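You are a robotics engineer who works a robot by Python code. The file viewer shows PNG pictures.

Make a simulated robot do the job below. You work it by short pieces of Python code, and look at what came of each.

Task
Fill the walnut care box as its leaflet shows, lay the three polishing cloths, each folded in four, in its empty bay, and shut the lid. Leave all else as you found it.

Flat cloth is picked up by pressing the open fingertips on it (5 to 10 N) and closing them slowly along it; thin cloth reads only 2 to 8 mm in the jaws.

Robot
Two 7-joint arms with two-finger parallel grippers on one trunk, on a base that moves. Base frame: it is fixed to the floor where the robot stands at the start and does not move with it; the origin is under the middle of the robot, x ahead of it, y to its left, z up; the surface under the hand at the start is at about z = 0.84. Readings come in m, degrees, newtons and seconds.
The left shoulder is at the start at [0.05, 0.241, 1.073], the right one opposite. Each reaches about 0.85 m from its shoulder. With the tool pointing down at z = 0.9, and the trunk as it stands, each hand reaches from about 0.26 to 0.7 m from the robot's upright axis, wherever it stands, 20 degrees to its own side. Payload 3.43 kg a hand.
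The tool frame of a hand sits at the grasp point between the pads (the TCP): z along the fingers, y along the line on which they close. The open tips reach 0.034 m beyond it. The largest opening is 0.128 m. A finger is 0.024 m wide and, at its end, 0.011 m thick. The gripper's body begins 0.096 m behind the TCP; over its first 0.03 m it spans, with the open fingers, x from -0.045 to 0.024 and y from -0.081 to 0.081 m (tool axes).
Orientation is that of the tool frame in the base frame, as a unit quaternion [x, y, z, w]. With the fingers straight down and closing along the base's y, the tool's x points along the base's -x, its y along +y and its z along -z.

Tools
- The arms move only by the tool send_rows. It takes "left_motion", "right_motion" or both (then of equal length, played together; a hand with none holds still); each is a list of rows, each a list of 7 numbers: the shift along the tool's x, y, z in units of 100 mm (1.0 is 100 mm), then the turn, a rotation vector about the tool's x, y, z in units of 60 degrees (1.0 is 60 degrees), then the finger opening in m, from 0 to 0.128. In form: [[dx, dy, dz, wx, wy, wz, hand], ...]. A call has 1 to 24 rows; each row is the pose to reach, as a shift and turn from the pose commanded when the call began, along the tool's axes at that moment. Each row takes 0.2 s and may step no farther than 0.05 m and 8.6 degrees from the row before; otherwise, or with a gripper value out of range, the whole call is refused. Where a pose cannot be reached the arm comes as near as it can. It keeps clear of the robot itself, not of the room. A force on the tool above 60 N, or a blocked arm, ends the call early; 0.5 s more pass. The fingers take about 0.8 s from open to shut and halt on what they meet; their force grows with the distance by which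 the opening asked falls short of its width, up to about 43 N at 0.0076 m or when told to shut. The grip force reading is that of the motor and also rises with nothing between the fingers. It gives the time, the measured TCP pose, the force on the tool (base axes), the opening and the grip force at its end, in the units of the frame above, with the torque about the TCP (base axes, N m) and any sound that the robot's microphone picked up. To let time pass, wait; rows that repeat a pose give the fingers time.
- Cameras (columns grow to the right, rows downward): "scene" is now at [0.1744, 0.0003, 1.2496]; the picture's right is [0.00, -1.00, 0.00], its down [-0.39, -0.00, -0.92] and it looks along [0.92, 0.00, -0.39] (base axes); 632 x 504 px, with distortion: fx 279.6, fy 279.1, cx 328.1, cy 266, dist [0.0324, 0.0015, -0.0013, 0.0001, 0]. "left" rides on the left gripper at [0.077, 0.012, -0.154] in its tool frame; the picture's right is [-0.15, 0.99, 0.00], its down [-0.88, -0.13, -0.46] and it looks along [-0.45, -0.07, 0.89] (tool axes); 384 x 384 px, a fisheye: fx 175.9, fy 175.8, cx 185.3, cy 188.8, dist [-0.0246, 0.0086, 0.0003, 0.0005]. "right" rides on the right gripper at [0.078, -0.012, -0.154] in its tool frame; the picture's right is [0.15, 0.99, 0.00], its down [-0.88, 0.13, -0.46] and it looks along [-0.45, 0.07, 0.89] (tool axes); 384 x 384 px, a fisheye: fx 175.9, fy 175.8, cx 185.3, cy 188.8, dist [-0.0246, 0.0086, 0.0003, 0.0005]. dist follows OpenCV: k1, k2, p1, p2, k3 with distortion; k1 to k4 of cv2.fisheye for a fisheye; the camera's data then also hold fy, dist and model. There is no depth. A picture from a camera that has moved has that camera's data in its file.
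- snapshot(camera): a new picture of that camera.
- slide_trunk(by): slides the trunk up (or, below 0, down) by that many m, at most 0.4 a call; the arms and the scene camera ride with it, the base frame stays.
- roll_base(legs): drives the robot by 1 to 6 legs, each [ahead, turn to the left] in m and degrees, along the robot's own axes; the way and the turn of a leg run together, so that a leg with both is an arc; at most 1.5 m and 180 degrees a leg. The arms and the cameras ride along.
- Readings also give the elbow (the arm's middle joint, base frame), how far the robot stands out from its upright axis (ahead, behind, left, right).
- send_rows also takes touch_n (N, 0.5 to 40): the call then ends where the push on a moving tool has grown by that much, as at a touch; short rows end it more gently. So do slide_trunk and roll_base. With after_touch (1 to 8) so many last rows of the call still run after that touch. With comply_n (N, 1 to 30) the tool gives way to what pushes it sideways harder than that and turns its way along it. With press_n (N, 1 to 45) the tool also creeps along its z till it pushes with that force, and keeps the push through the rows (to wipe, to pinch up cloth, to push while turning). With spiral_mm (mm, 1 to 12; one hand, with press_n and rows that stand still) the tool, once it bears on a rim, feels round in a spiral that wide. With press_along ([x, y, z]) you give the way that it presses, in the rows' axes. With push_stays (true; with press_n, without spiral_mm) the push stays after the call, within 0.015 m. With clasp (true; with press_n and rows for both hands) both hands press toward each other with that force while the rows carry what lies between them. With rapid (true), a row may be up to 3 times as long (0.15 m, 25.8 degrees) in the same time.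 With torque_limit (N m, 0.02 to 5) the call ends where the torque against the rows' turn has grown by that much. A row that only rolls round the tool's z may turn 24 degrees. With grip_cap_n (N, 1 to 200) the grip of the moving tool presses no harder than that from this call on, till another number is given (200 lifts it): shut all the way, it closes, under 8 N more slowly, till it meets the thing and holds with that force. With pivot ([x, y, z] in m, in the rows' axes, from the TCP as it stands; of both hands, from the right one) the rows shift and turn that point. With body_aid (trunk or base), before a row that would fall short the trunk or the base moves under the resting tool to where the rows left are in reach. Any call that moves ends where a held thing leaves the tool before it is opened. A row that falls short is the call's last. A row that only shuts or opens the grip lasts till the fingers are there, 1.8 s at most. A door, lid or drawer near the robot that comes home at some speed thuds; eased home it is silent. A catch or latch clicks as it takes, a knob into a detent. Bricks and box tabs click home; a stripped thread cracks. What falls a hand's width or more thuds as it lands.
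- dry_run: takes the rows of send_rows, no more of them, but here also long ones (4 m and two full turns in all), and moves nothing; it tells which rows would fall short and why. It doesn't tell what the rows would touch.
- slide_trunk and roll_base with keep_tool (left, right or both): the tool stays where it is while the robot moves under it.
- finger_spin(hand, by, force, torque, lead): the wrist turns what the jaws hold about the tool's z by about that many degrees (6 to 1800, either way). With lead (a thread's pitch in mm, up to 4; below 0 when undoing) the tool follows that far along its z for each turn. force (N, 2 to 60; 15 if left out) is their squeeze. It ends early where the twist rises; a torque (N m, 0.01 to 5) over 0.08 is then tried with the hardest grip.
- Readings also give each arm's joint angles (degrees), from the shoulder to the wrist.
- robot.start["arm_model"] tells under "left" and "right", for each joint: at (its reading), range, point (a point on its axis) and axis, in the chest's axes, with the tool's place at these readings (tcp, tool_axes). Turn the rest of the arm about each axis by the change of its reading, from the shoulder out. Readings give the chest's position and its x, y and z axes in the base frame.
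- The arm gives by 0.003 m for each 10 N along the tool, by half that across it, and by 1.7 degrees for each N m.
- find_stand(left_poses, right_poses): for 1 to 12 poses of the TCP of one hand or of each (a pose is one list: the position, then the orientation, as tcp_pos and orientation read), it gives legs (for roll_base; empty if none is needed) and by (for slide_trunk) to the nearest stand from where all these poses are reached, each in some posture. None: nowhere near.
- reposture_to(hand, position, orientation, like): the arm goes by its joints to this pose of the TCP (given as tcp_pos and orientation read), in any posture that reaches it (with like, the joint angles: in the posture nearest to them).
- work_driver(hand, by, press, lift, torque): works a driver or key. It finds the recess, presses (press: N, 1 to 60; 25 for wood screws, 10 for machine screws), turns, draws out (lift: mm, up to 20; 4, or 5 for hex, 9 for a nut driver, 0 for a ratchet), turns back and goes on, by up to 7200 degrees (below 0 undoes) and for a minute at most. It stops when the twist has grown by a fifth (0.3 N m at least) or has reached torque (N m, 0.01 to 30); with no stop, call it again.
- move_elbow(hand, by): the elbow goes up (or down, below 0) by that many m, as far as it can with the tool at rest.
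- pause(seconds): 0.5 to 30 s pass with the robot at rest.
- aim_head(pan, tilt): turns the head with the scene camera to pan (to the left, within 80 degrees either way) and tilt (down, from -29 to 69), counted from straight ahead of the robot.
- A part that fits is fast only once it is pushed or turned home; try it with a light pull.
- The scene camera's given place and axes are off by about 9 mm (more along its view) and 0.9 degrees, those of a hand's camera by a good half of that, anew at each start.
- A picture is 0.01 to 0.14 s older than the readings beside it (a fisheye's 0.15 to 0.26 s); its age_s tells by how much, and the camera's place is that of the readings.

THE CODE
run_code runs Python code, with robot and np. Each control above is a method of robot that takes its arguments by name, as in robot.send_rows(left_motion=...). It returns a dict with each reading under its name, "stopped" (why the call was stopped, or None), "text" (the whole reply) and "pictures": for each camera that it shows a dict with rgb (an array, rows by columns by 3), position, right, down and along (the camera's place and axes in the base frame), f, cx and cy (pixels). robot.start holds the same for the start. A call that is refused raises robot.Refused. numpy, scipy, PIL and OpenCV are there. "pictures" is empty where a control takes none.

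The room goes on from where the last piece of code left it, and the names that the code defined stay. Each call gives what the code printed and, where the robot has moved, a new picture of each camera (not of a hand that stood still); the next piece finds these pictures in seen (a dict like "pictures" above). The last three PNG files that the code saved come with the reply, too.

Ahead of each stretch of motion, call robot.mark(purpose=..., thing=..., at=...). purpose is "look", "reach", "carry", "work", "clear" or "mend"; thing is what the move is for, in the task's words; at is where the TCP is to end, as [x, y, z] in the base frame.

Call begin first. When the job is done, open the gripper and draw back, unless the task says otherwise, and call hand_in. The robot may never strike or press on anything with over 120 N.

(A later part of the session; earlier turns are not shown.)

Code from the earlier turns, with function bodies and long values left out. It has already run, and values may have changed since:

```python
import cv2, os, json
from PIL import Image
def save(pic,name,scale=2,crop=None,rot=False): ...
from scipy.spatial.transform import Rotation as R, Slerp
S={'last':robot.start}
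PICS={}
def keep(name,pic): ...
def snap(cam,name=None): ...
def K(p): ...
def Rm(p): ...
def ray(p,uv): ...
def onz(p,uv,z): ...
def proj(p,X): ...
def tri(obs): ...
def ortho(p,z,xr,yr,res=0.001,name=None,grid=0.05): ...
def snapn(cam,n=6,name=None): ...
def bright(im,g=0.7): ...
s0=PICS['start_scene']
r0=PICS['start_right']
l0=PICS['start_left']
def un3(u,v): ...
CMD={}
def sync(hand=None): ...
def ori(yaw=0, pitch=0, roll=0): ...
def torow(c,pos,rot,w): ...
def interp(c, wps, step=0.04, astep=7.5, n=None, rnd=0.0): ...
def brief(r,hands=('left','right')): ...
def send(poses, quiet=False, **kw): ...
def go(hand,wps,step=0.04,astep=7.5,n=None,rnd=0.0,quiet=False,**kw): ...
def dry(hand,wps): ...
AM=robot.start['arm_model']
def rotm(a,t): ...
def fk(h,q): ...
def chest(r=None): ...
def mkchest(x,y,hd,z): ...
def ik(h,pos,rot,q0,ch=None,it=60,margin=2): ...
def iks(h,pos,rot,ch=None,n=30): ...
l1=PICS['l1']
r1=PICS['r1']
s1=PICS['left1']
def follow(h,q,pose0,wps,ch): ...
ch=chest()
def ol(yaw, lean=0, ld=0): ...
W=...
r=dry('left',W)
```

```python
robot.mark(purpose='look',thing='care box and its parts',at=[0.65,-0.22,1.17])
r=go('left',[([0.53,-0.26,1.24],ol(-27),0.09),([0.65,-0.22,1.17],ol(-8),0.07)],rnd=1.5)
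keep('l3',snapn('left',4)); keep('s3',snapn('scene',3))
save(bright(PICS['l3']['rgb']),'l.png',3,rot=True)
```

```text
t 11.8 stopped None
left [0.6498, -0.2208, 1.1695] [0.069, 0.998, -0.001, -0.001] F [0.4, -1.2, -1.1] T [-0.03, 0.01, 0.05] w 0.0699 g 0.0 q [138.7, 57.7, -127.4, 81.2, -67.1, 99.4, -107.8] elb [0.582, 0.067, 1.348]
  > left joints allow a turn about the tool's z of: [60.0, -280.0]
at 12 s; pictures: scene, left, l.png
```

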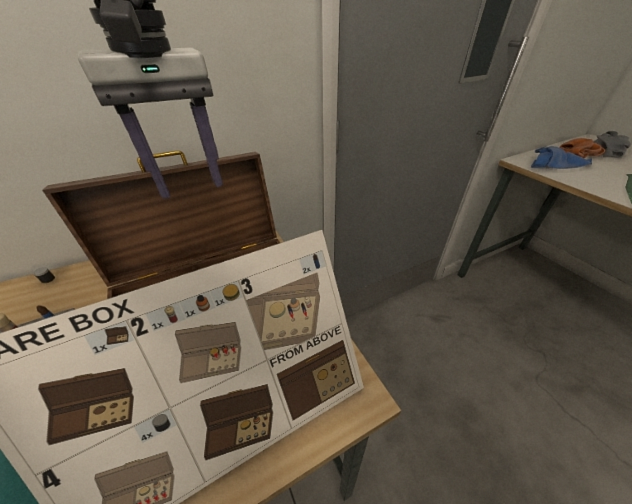

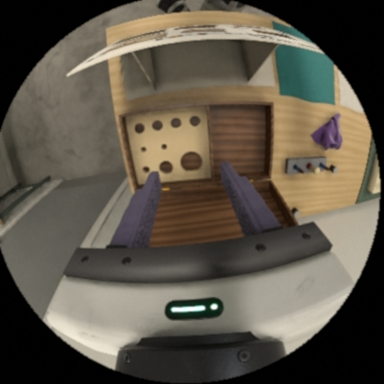

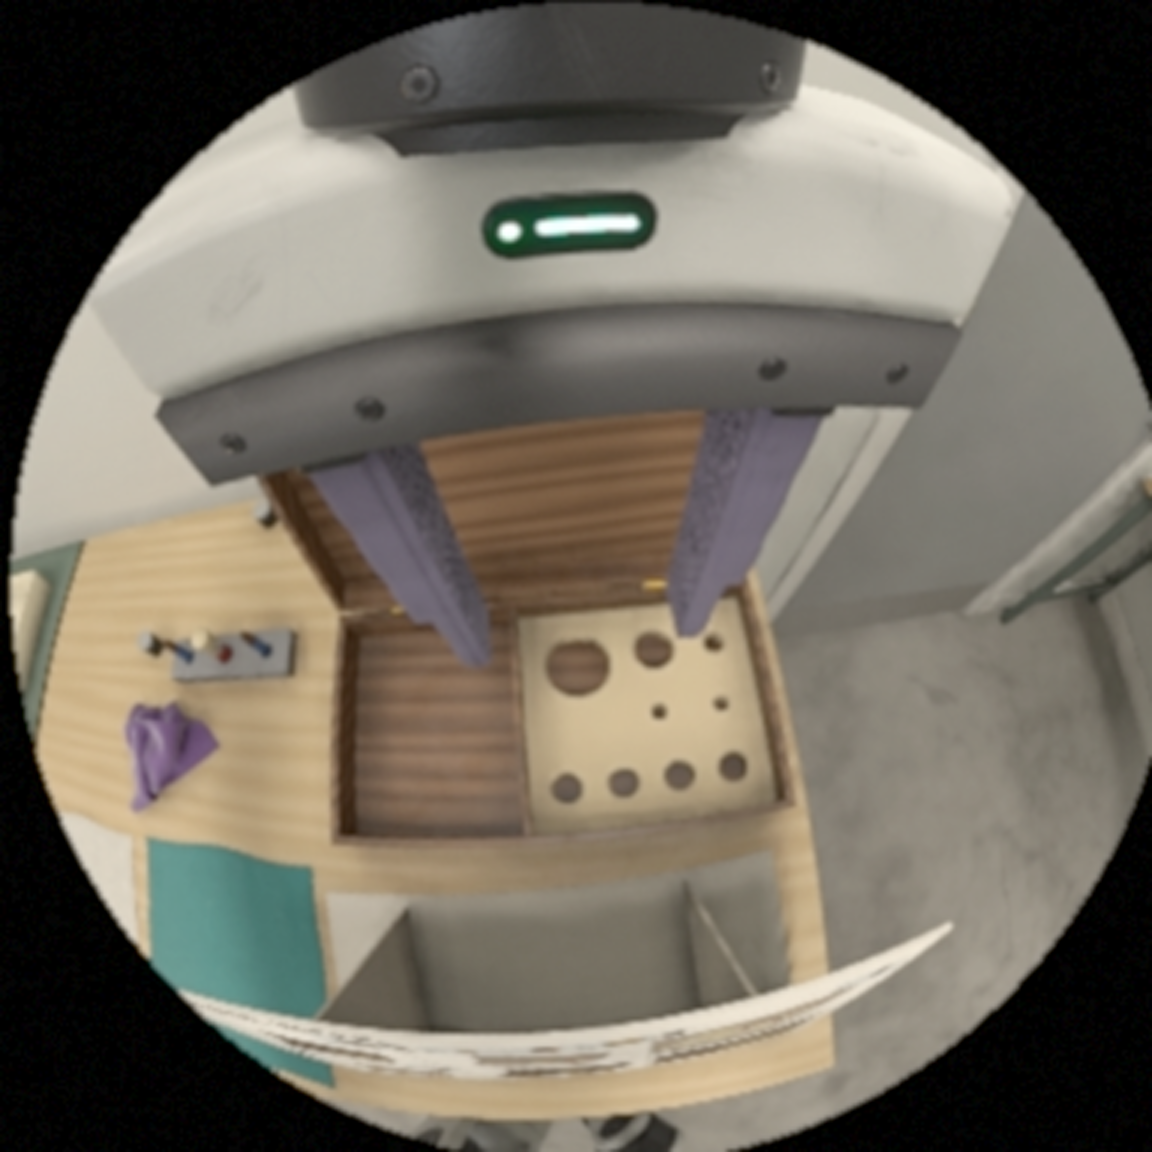

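```python
robot.mark(purpose='look',thing='tin, bottle and pads behind the lid',at=[0.87,0.16,1.05])
r=go('left',[([0.70,-0.10,1.12],ol(20,6,-20)),([0.77,0.08,1.07],ol(85,12,0)),([0.87,0.16,1.05],ol(150,12,10))],rnd=2,astep=8)
keep('l4',snapn('left',4)); keep('s4',snapn('scene',3))
save(bright(PICS['l4']['rgb']),'l.png',3)
```

```text
t 16.2 stopped None
left [0.8702, 0.1585, 1.0497] [0.961, -0.256, 0.094, -0.045] F [0.3, -1.3, 0.5] T [-0.1, 0.21, 0.03] w 0.0699 g 0.1 q [118.6, 103.6, -95.4, 65.8, -112.3, 97.4, -8.3] elb [0.55, 0.245, 1.196]
  > left joints allow a turn about the tool's z of: [160.0, -180.0]
at 16 s; pictures: scene, left, l.png
```

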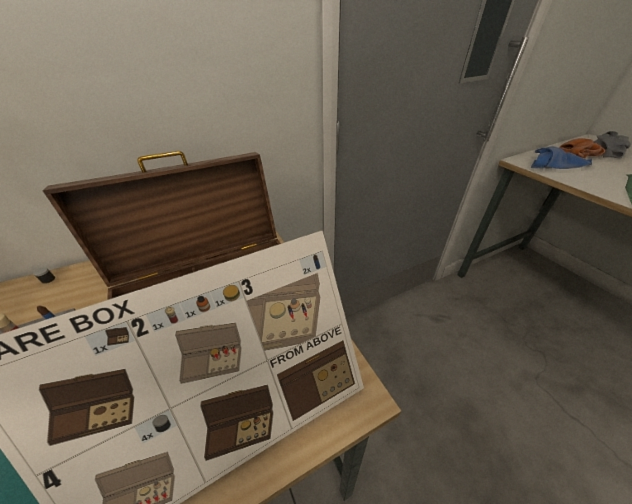

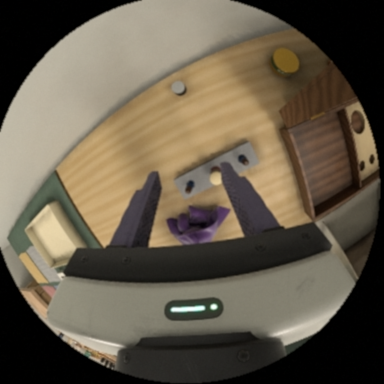

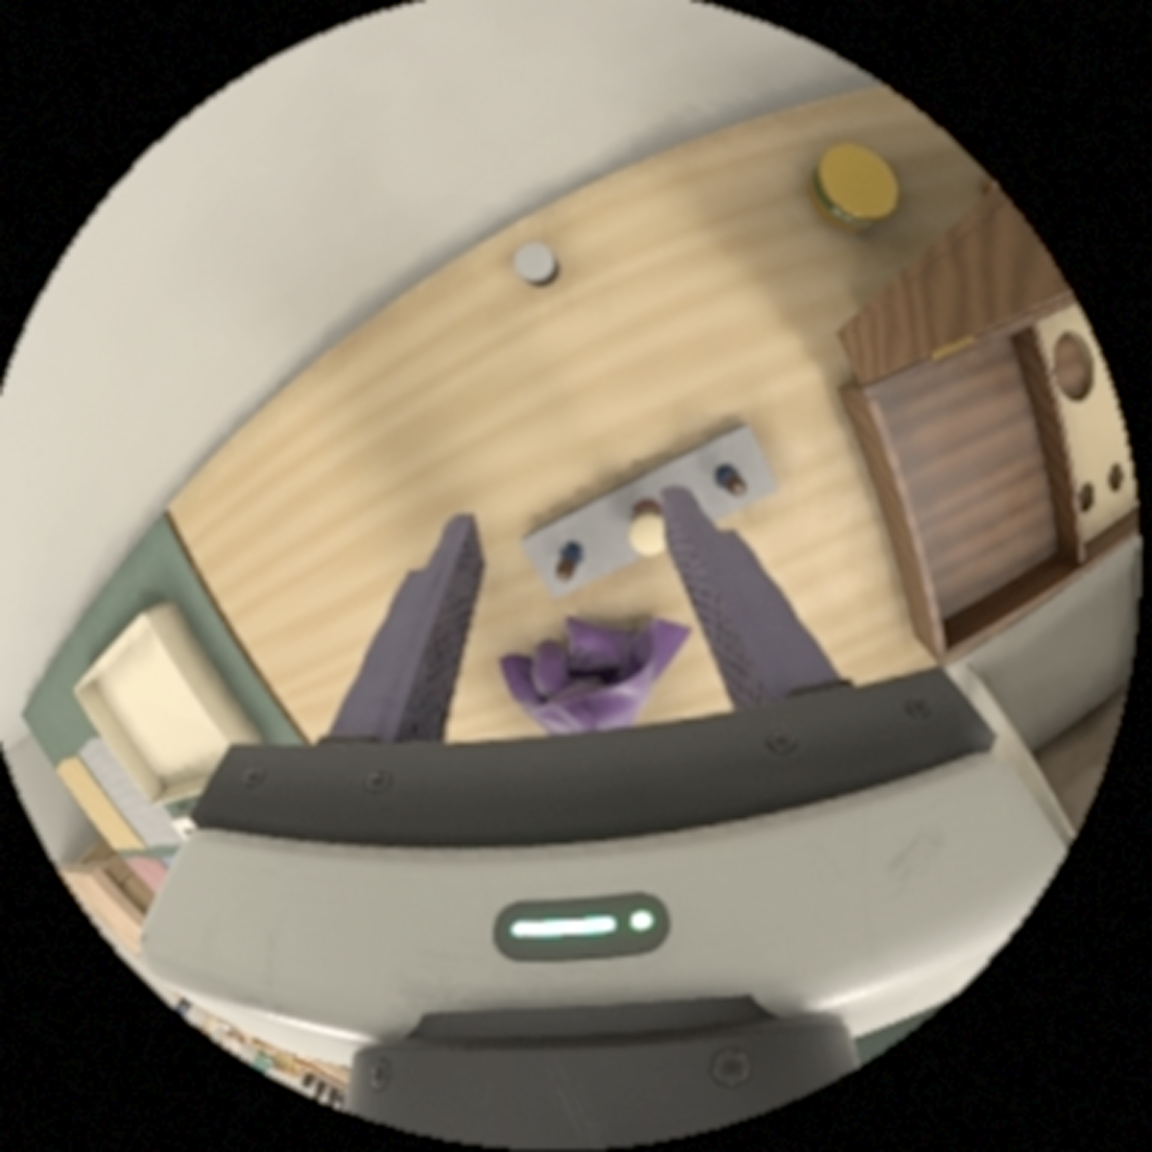

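```python
l4=PICS['l4']; l3=PICS['l3']
print(l4['position'])
im=ortho(l4,0.84,(0.55,1.2),(-0.55,0.45),0.0008,None,0.1); Image.fromarray(bright(im)).save('a.png')
save(bright(l4['rgb']),'b.png',10,(260,10,384,130))
im=ortho(l3,0.86,(0.45,0.95),(-0.45,0.4),0.0006,None,0.05); Image.fromarray(bright(im)).save('c.png')
```

```text
[0.8998 0.1046 1.2114]
at 16 s; pictures: a.png, b.png, c.png
```

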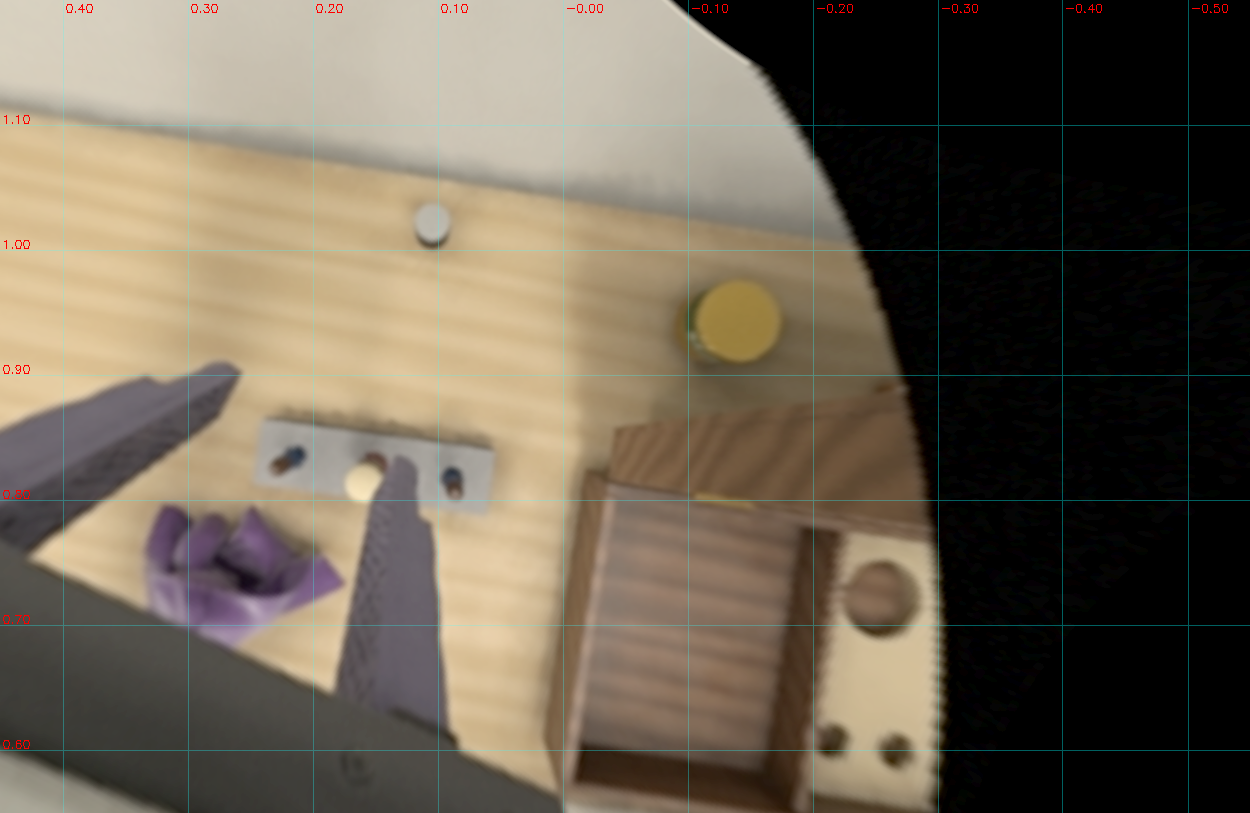

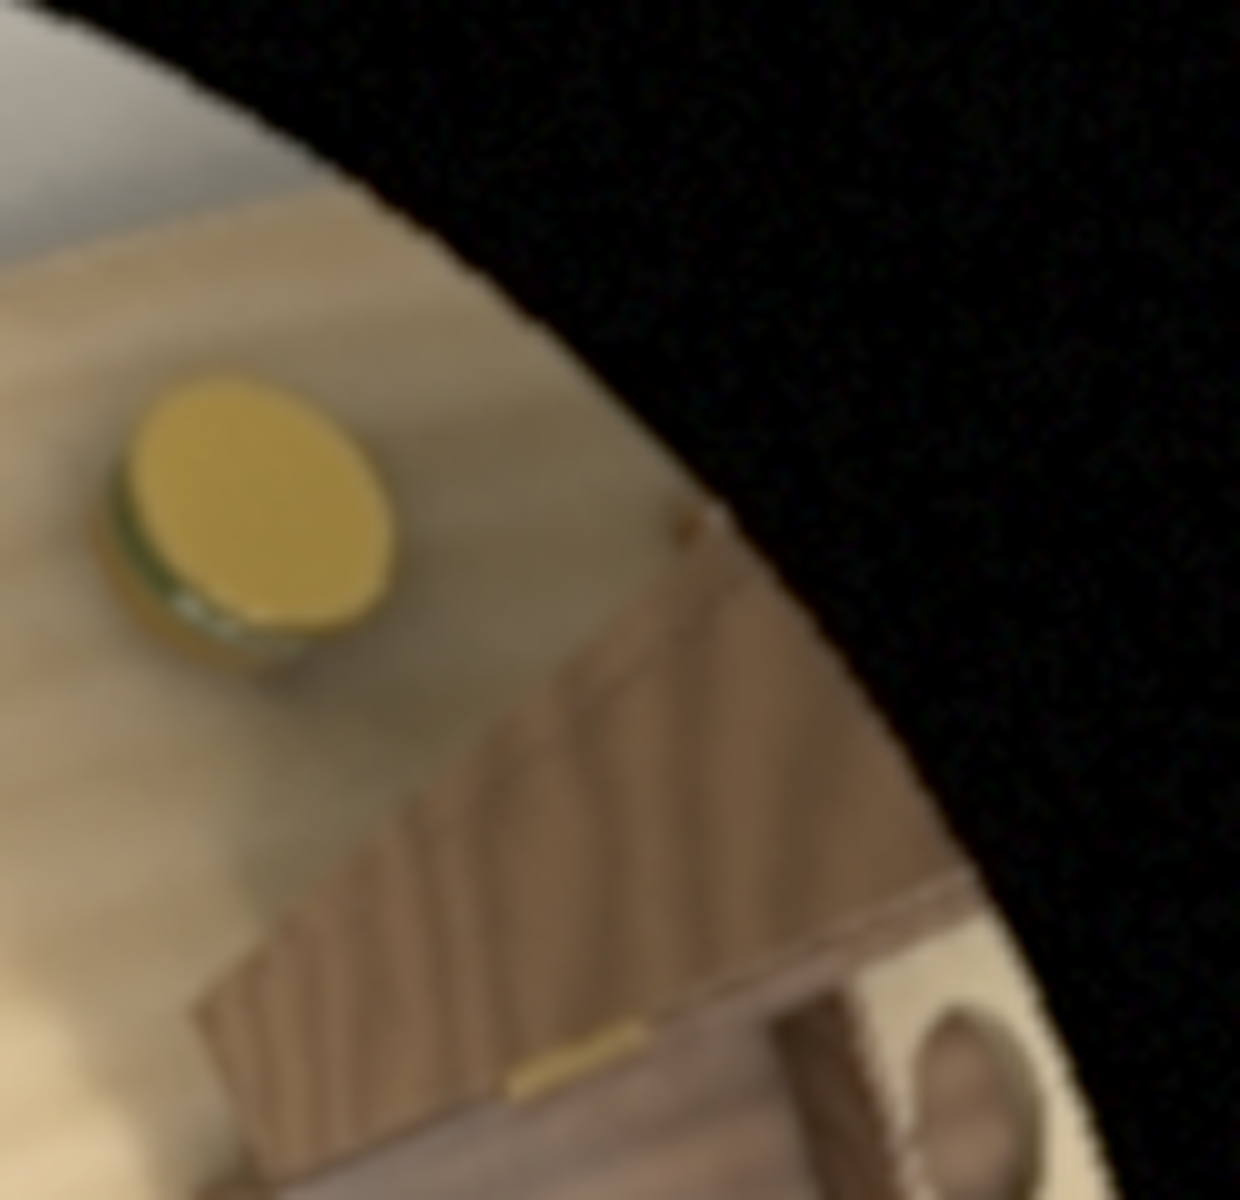

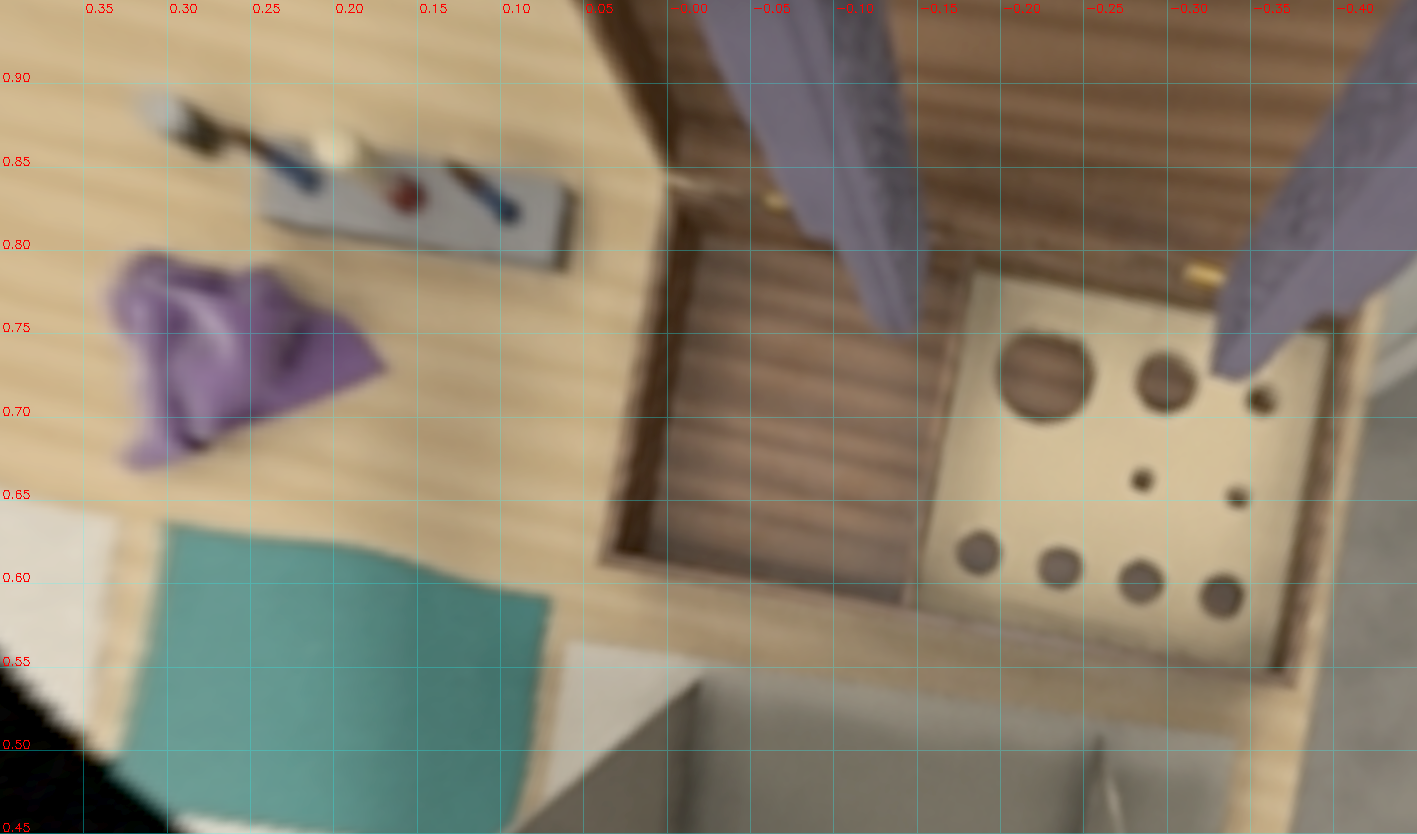

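```python
def zoom(p,c,hw=20,sc=16,name=None,pts=None,g=0.7,lines=None):
    im=p['rgb'] if isinstance(p,dict) else p
    hx,hy=(hw,hw) if np.isscalar(hw) else hw
    x0,y0=int(round(c[0]))-hx,int(round(c[1]))-hy
    M=np.array([[sc,0,-(x0-.5)*sc-.5],[0,sc,-(y0-.5)*sc-.5]],float)
    z=cv2.warpAffine(bright(im,g),M,(2*hx*sc,2*hy*sc),flags=cv2.INTER_CUBIC)
    T=lambda u,v:(int(round((u-x0+.5)*sc-.5)),int(round((v-y0+.5)*sc-.5)))
    st=5 if sc>=10 else 10 if sc>=5 else 20
    for u in range(x0,x0+2*hx):
        if u%st==0: a=T(u,0)[0]; cv2.line(z,(a,0),(a,6),(255,0,0),1); cv2.putText(z,str(u),(a-12,18),0,0.38,(255,0,0),1)
    for v in range(y0,y0+2*hy):
        if v%st==0: a=T(0,v)[1]; cv2.line(z,(0,a),(6,a),(255,0,0),1); cv2.putText(z,str(v),(8,a+4),0,0.38,(255,0,0),1)
    for u in range(x0,x0+2*hx):
        for v in range(y0,y0+2*hy):
            if u%st==0 and v%st==0: cv2.circle(z,T(u,v),1,(0,255,255),-1)
    if pts is not None:
        for u,v in pts: 
            if abs(u)<5000 and abs(v)<5000: cv2.circle(z,T(u,v),2,(255,0,0),-1)
    if lines is not None:
        for L in lines: cv2.polylines(z,[np.array([T(u,v) for u,v in L],np.int32)],False,(255,0,0),1,cv2.LINE_AA)
    if name: Image.fromarray(z).save(name)
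    return z
def sheet(ims,name,cols=3):
    h=max(i.shape[0] for i in ims); w=max(i.shape[1] for i in ims); rows=(len(ims)+cols-1)//cols
    out=np.zeros((rows*(h+4),cols*(w+4),3),np.uint8)
    for k,i in enumerate(ims): out[(k//cols)*(h+4):(k//cols)*(h+4)+i.shape[0],(k%cols)*(w+4):(k%cols)*(w+4)+i.shape[1]]=i
    Image.fromarray(out).save(name)
# tool pose belonging to each picture, from the nominal mount
def campose(p): return np.array(p['position'],float),Rm(p)
cp,cR=campose(l4); tp=np.array(S['last']['left_tcp_pos']); tR=R.from_quat(S['last']['left_orientation']).as_matrix()
print('mount',tR.T@(cp-tp)); print((tR.T@cR).T)
cp0,cR0=campose(l0); t0=np.array(robot.start['left_tcp_pos']); tR0=np.array(AM['left']['tool_axes']).T
print('mount',tR0.T@(cp0-t0)); print((tR0.T@cR0).T)
cpr,cRr=campose(r0); t0r=np.array(robot.start['right_tcp_pos']); tR0r=R.from_matrix(np.array(AM['right']['tool_axes']).T).as_matrix()
MOUNT={'left':(tR0.T@(cp0-t0),R.from_matrix(tR0.T@cR0).as_matrix()),'right':(tR0r.T@(cpr-t0r),tR0r.T@cRr)}
print(MOUNT['right'])
def toolpic(p,h,m=None):
    m=m or MOUNT[h]; q=dict(p); q['position']=m[0]; q['right'],q['down'],q['along']=m[1].T; return q
def tipl(w,s): 
    y=s*w/2; return [np.array([[0.012,y,-0.02],[0.012,y,0.034],[-0.012,y,0.034],[-0.012,y,-0.02]]),np.array([[0.012,y,0.034],[0.012,y+s*0.011,0.034],[0.012,y+s*0.011,-0.01]])]
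ims=[]
for p,w in((l4,0.0699),(l1,0.1281)):
    q=toolpic(p,'left')
    for s in(-1,1):
        c=proj(q,[0,s*w/2,0.015])[0]; ims.append(zoom(p,c,24,12,lines=[proj(q,L) for L in tipl(w,s)]))
sheet(ims,'a.png',2)
```

```text
mount [ 0.0777  0.0105 -0.1542]
[[-0.1468  0.9892 -0.0013]
 [-0.881  -0.1313 -0.4546]
 [-0.4499 -0.0656  0.8907]]
mount [ 0.077   0.0122 -0.1543]
[[-0.1452  0.9894  0.0007]
 [-0.8803 -0.1289 -0.4565]
 [-0.4516 -0.0669  0.8897]]
(array([ 0.0772, -0.0121, -0.1548]), array([[ 0.1473, -0.8801, -0.4513],
       [ 0.9891,  0.1315,  0.0663],
       [ 0.0009, -0.4562,  0.8899]]))
at 16 s; pictures: a.png
```

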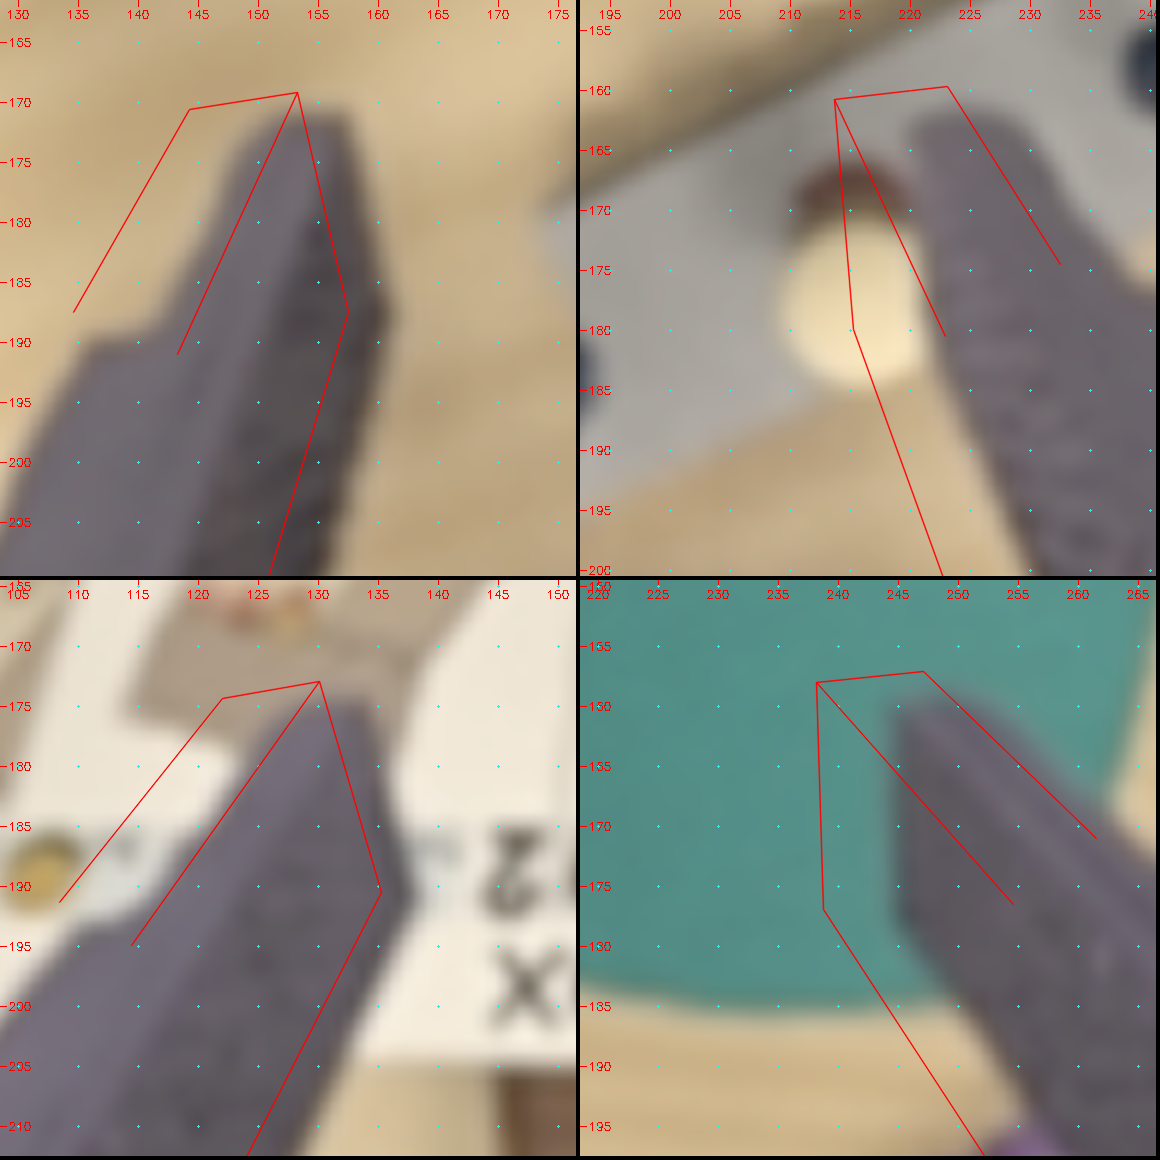

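```python
zoom(l3,(198,143),(90,55),7,'a.png'); zoom(l4,(290,150),(94,80),7,'b.png'); sheet([zoom(l3,(312,165),(40,60),8),zoom(l4,(205,185),(45,60),8)],'c.png',2)
```

```text
at 16 s; pictures: a.png, b.png, c.png
```

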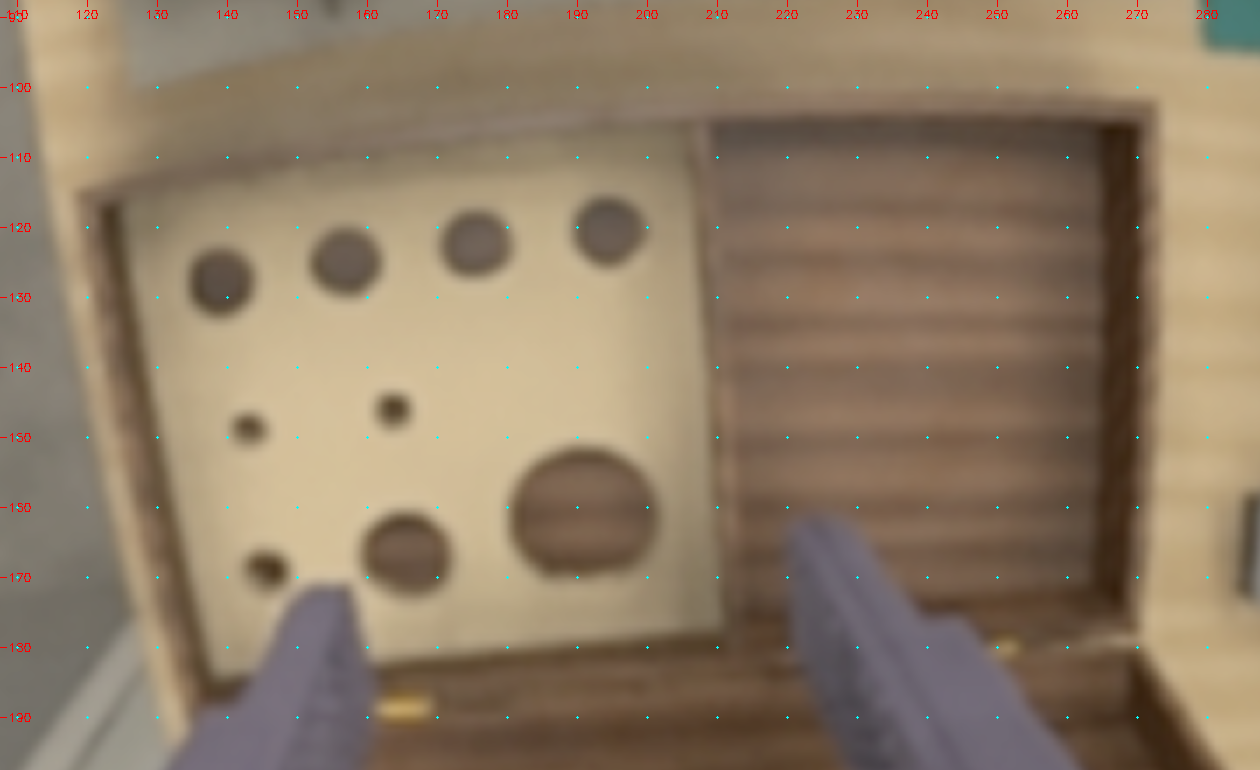

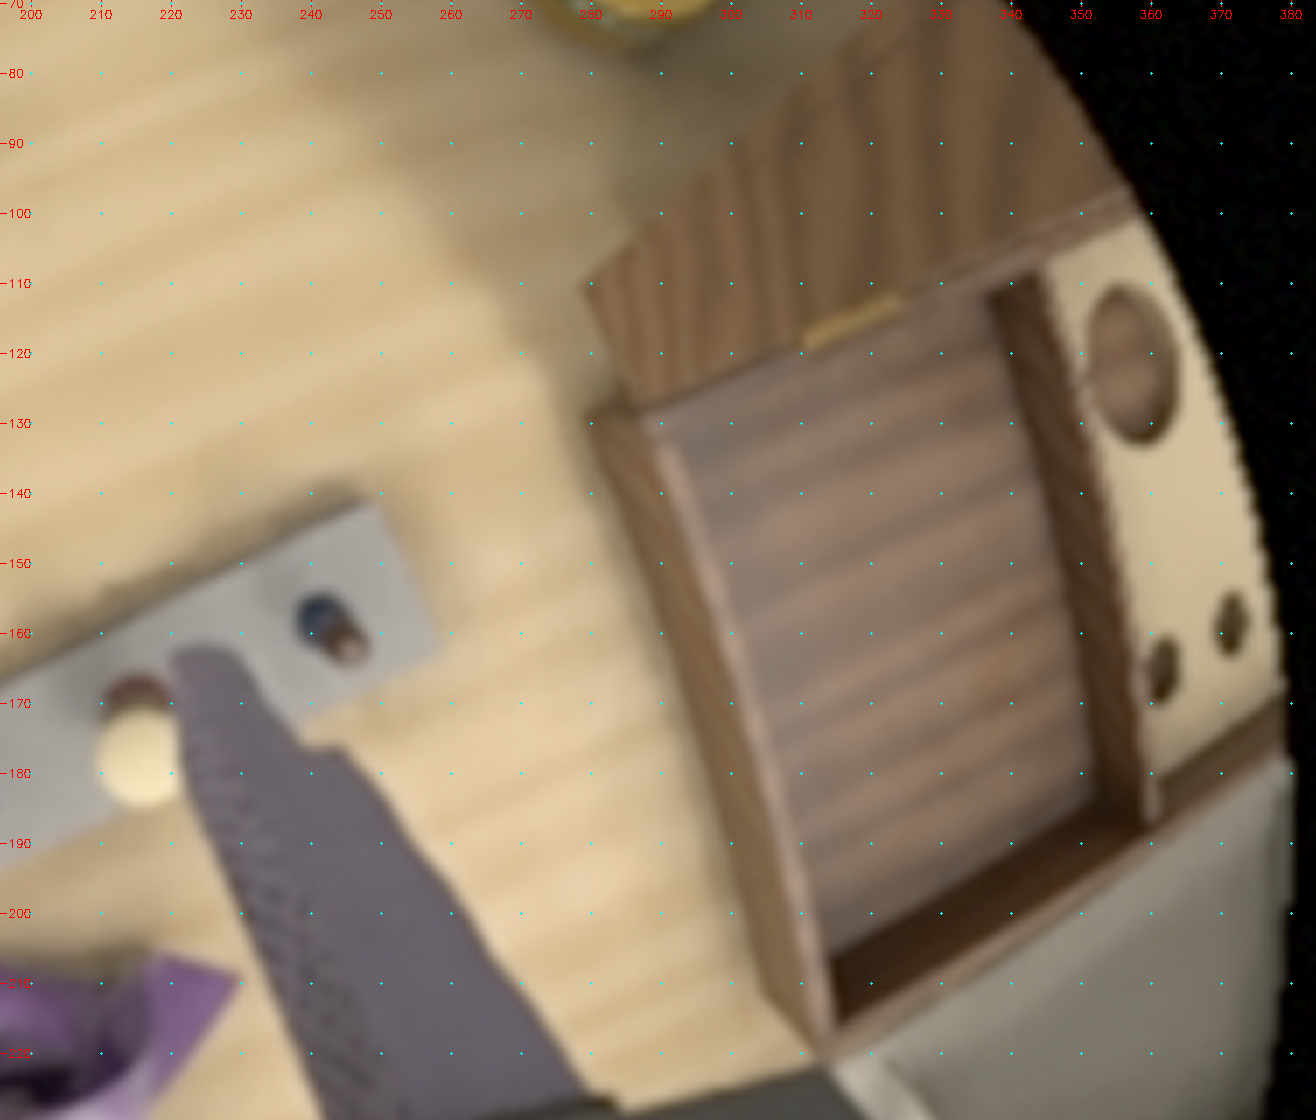

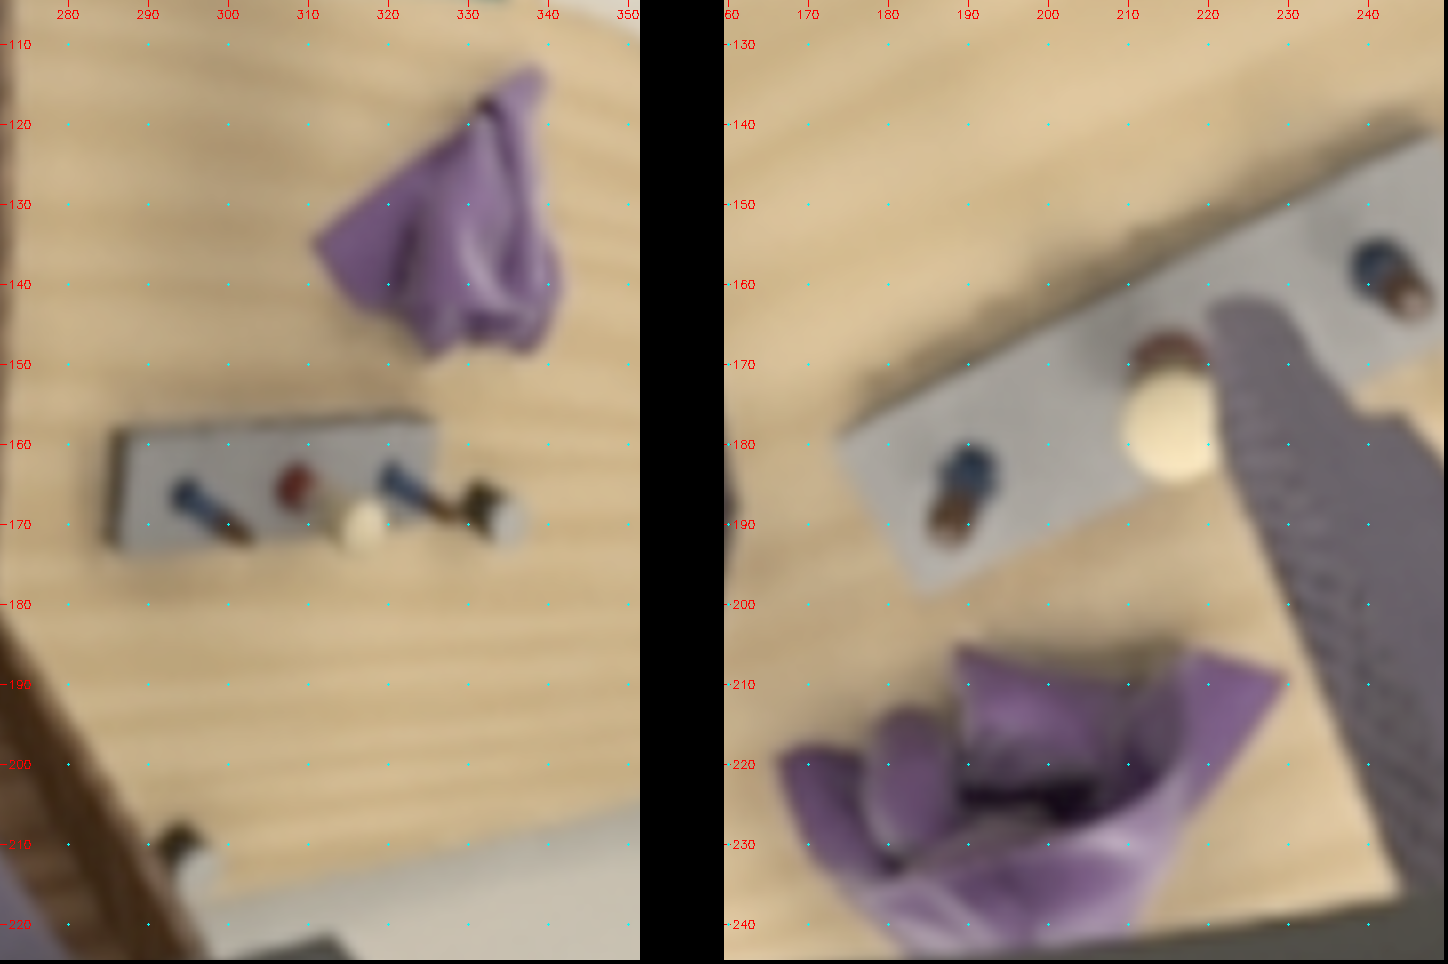

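```python
s2=PICS['s2']; l2=PICS['l2']; r2=PICS['r2']; lf=PICS['leaf']
zoom(s2,(170,235),(175,95),4,'a.png')
sheet([zoom(s1,(400,235),(100,50),7),zoom(s0,(435,215),(100,25),7),zoom(lf,(290,35),(110,25),6)],'b.png',1)
sheet([zoom(l2,(325,150),(55,80),6),zoom(r1,(190,200),(60,50),6)],'c.png',2)
```

```text
at 16 s; pictures: a.png, c.png
```

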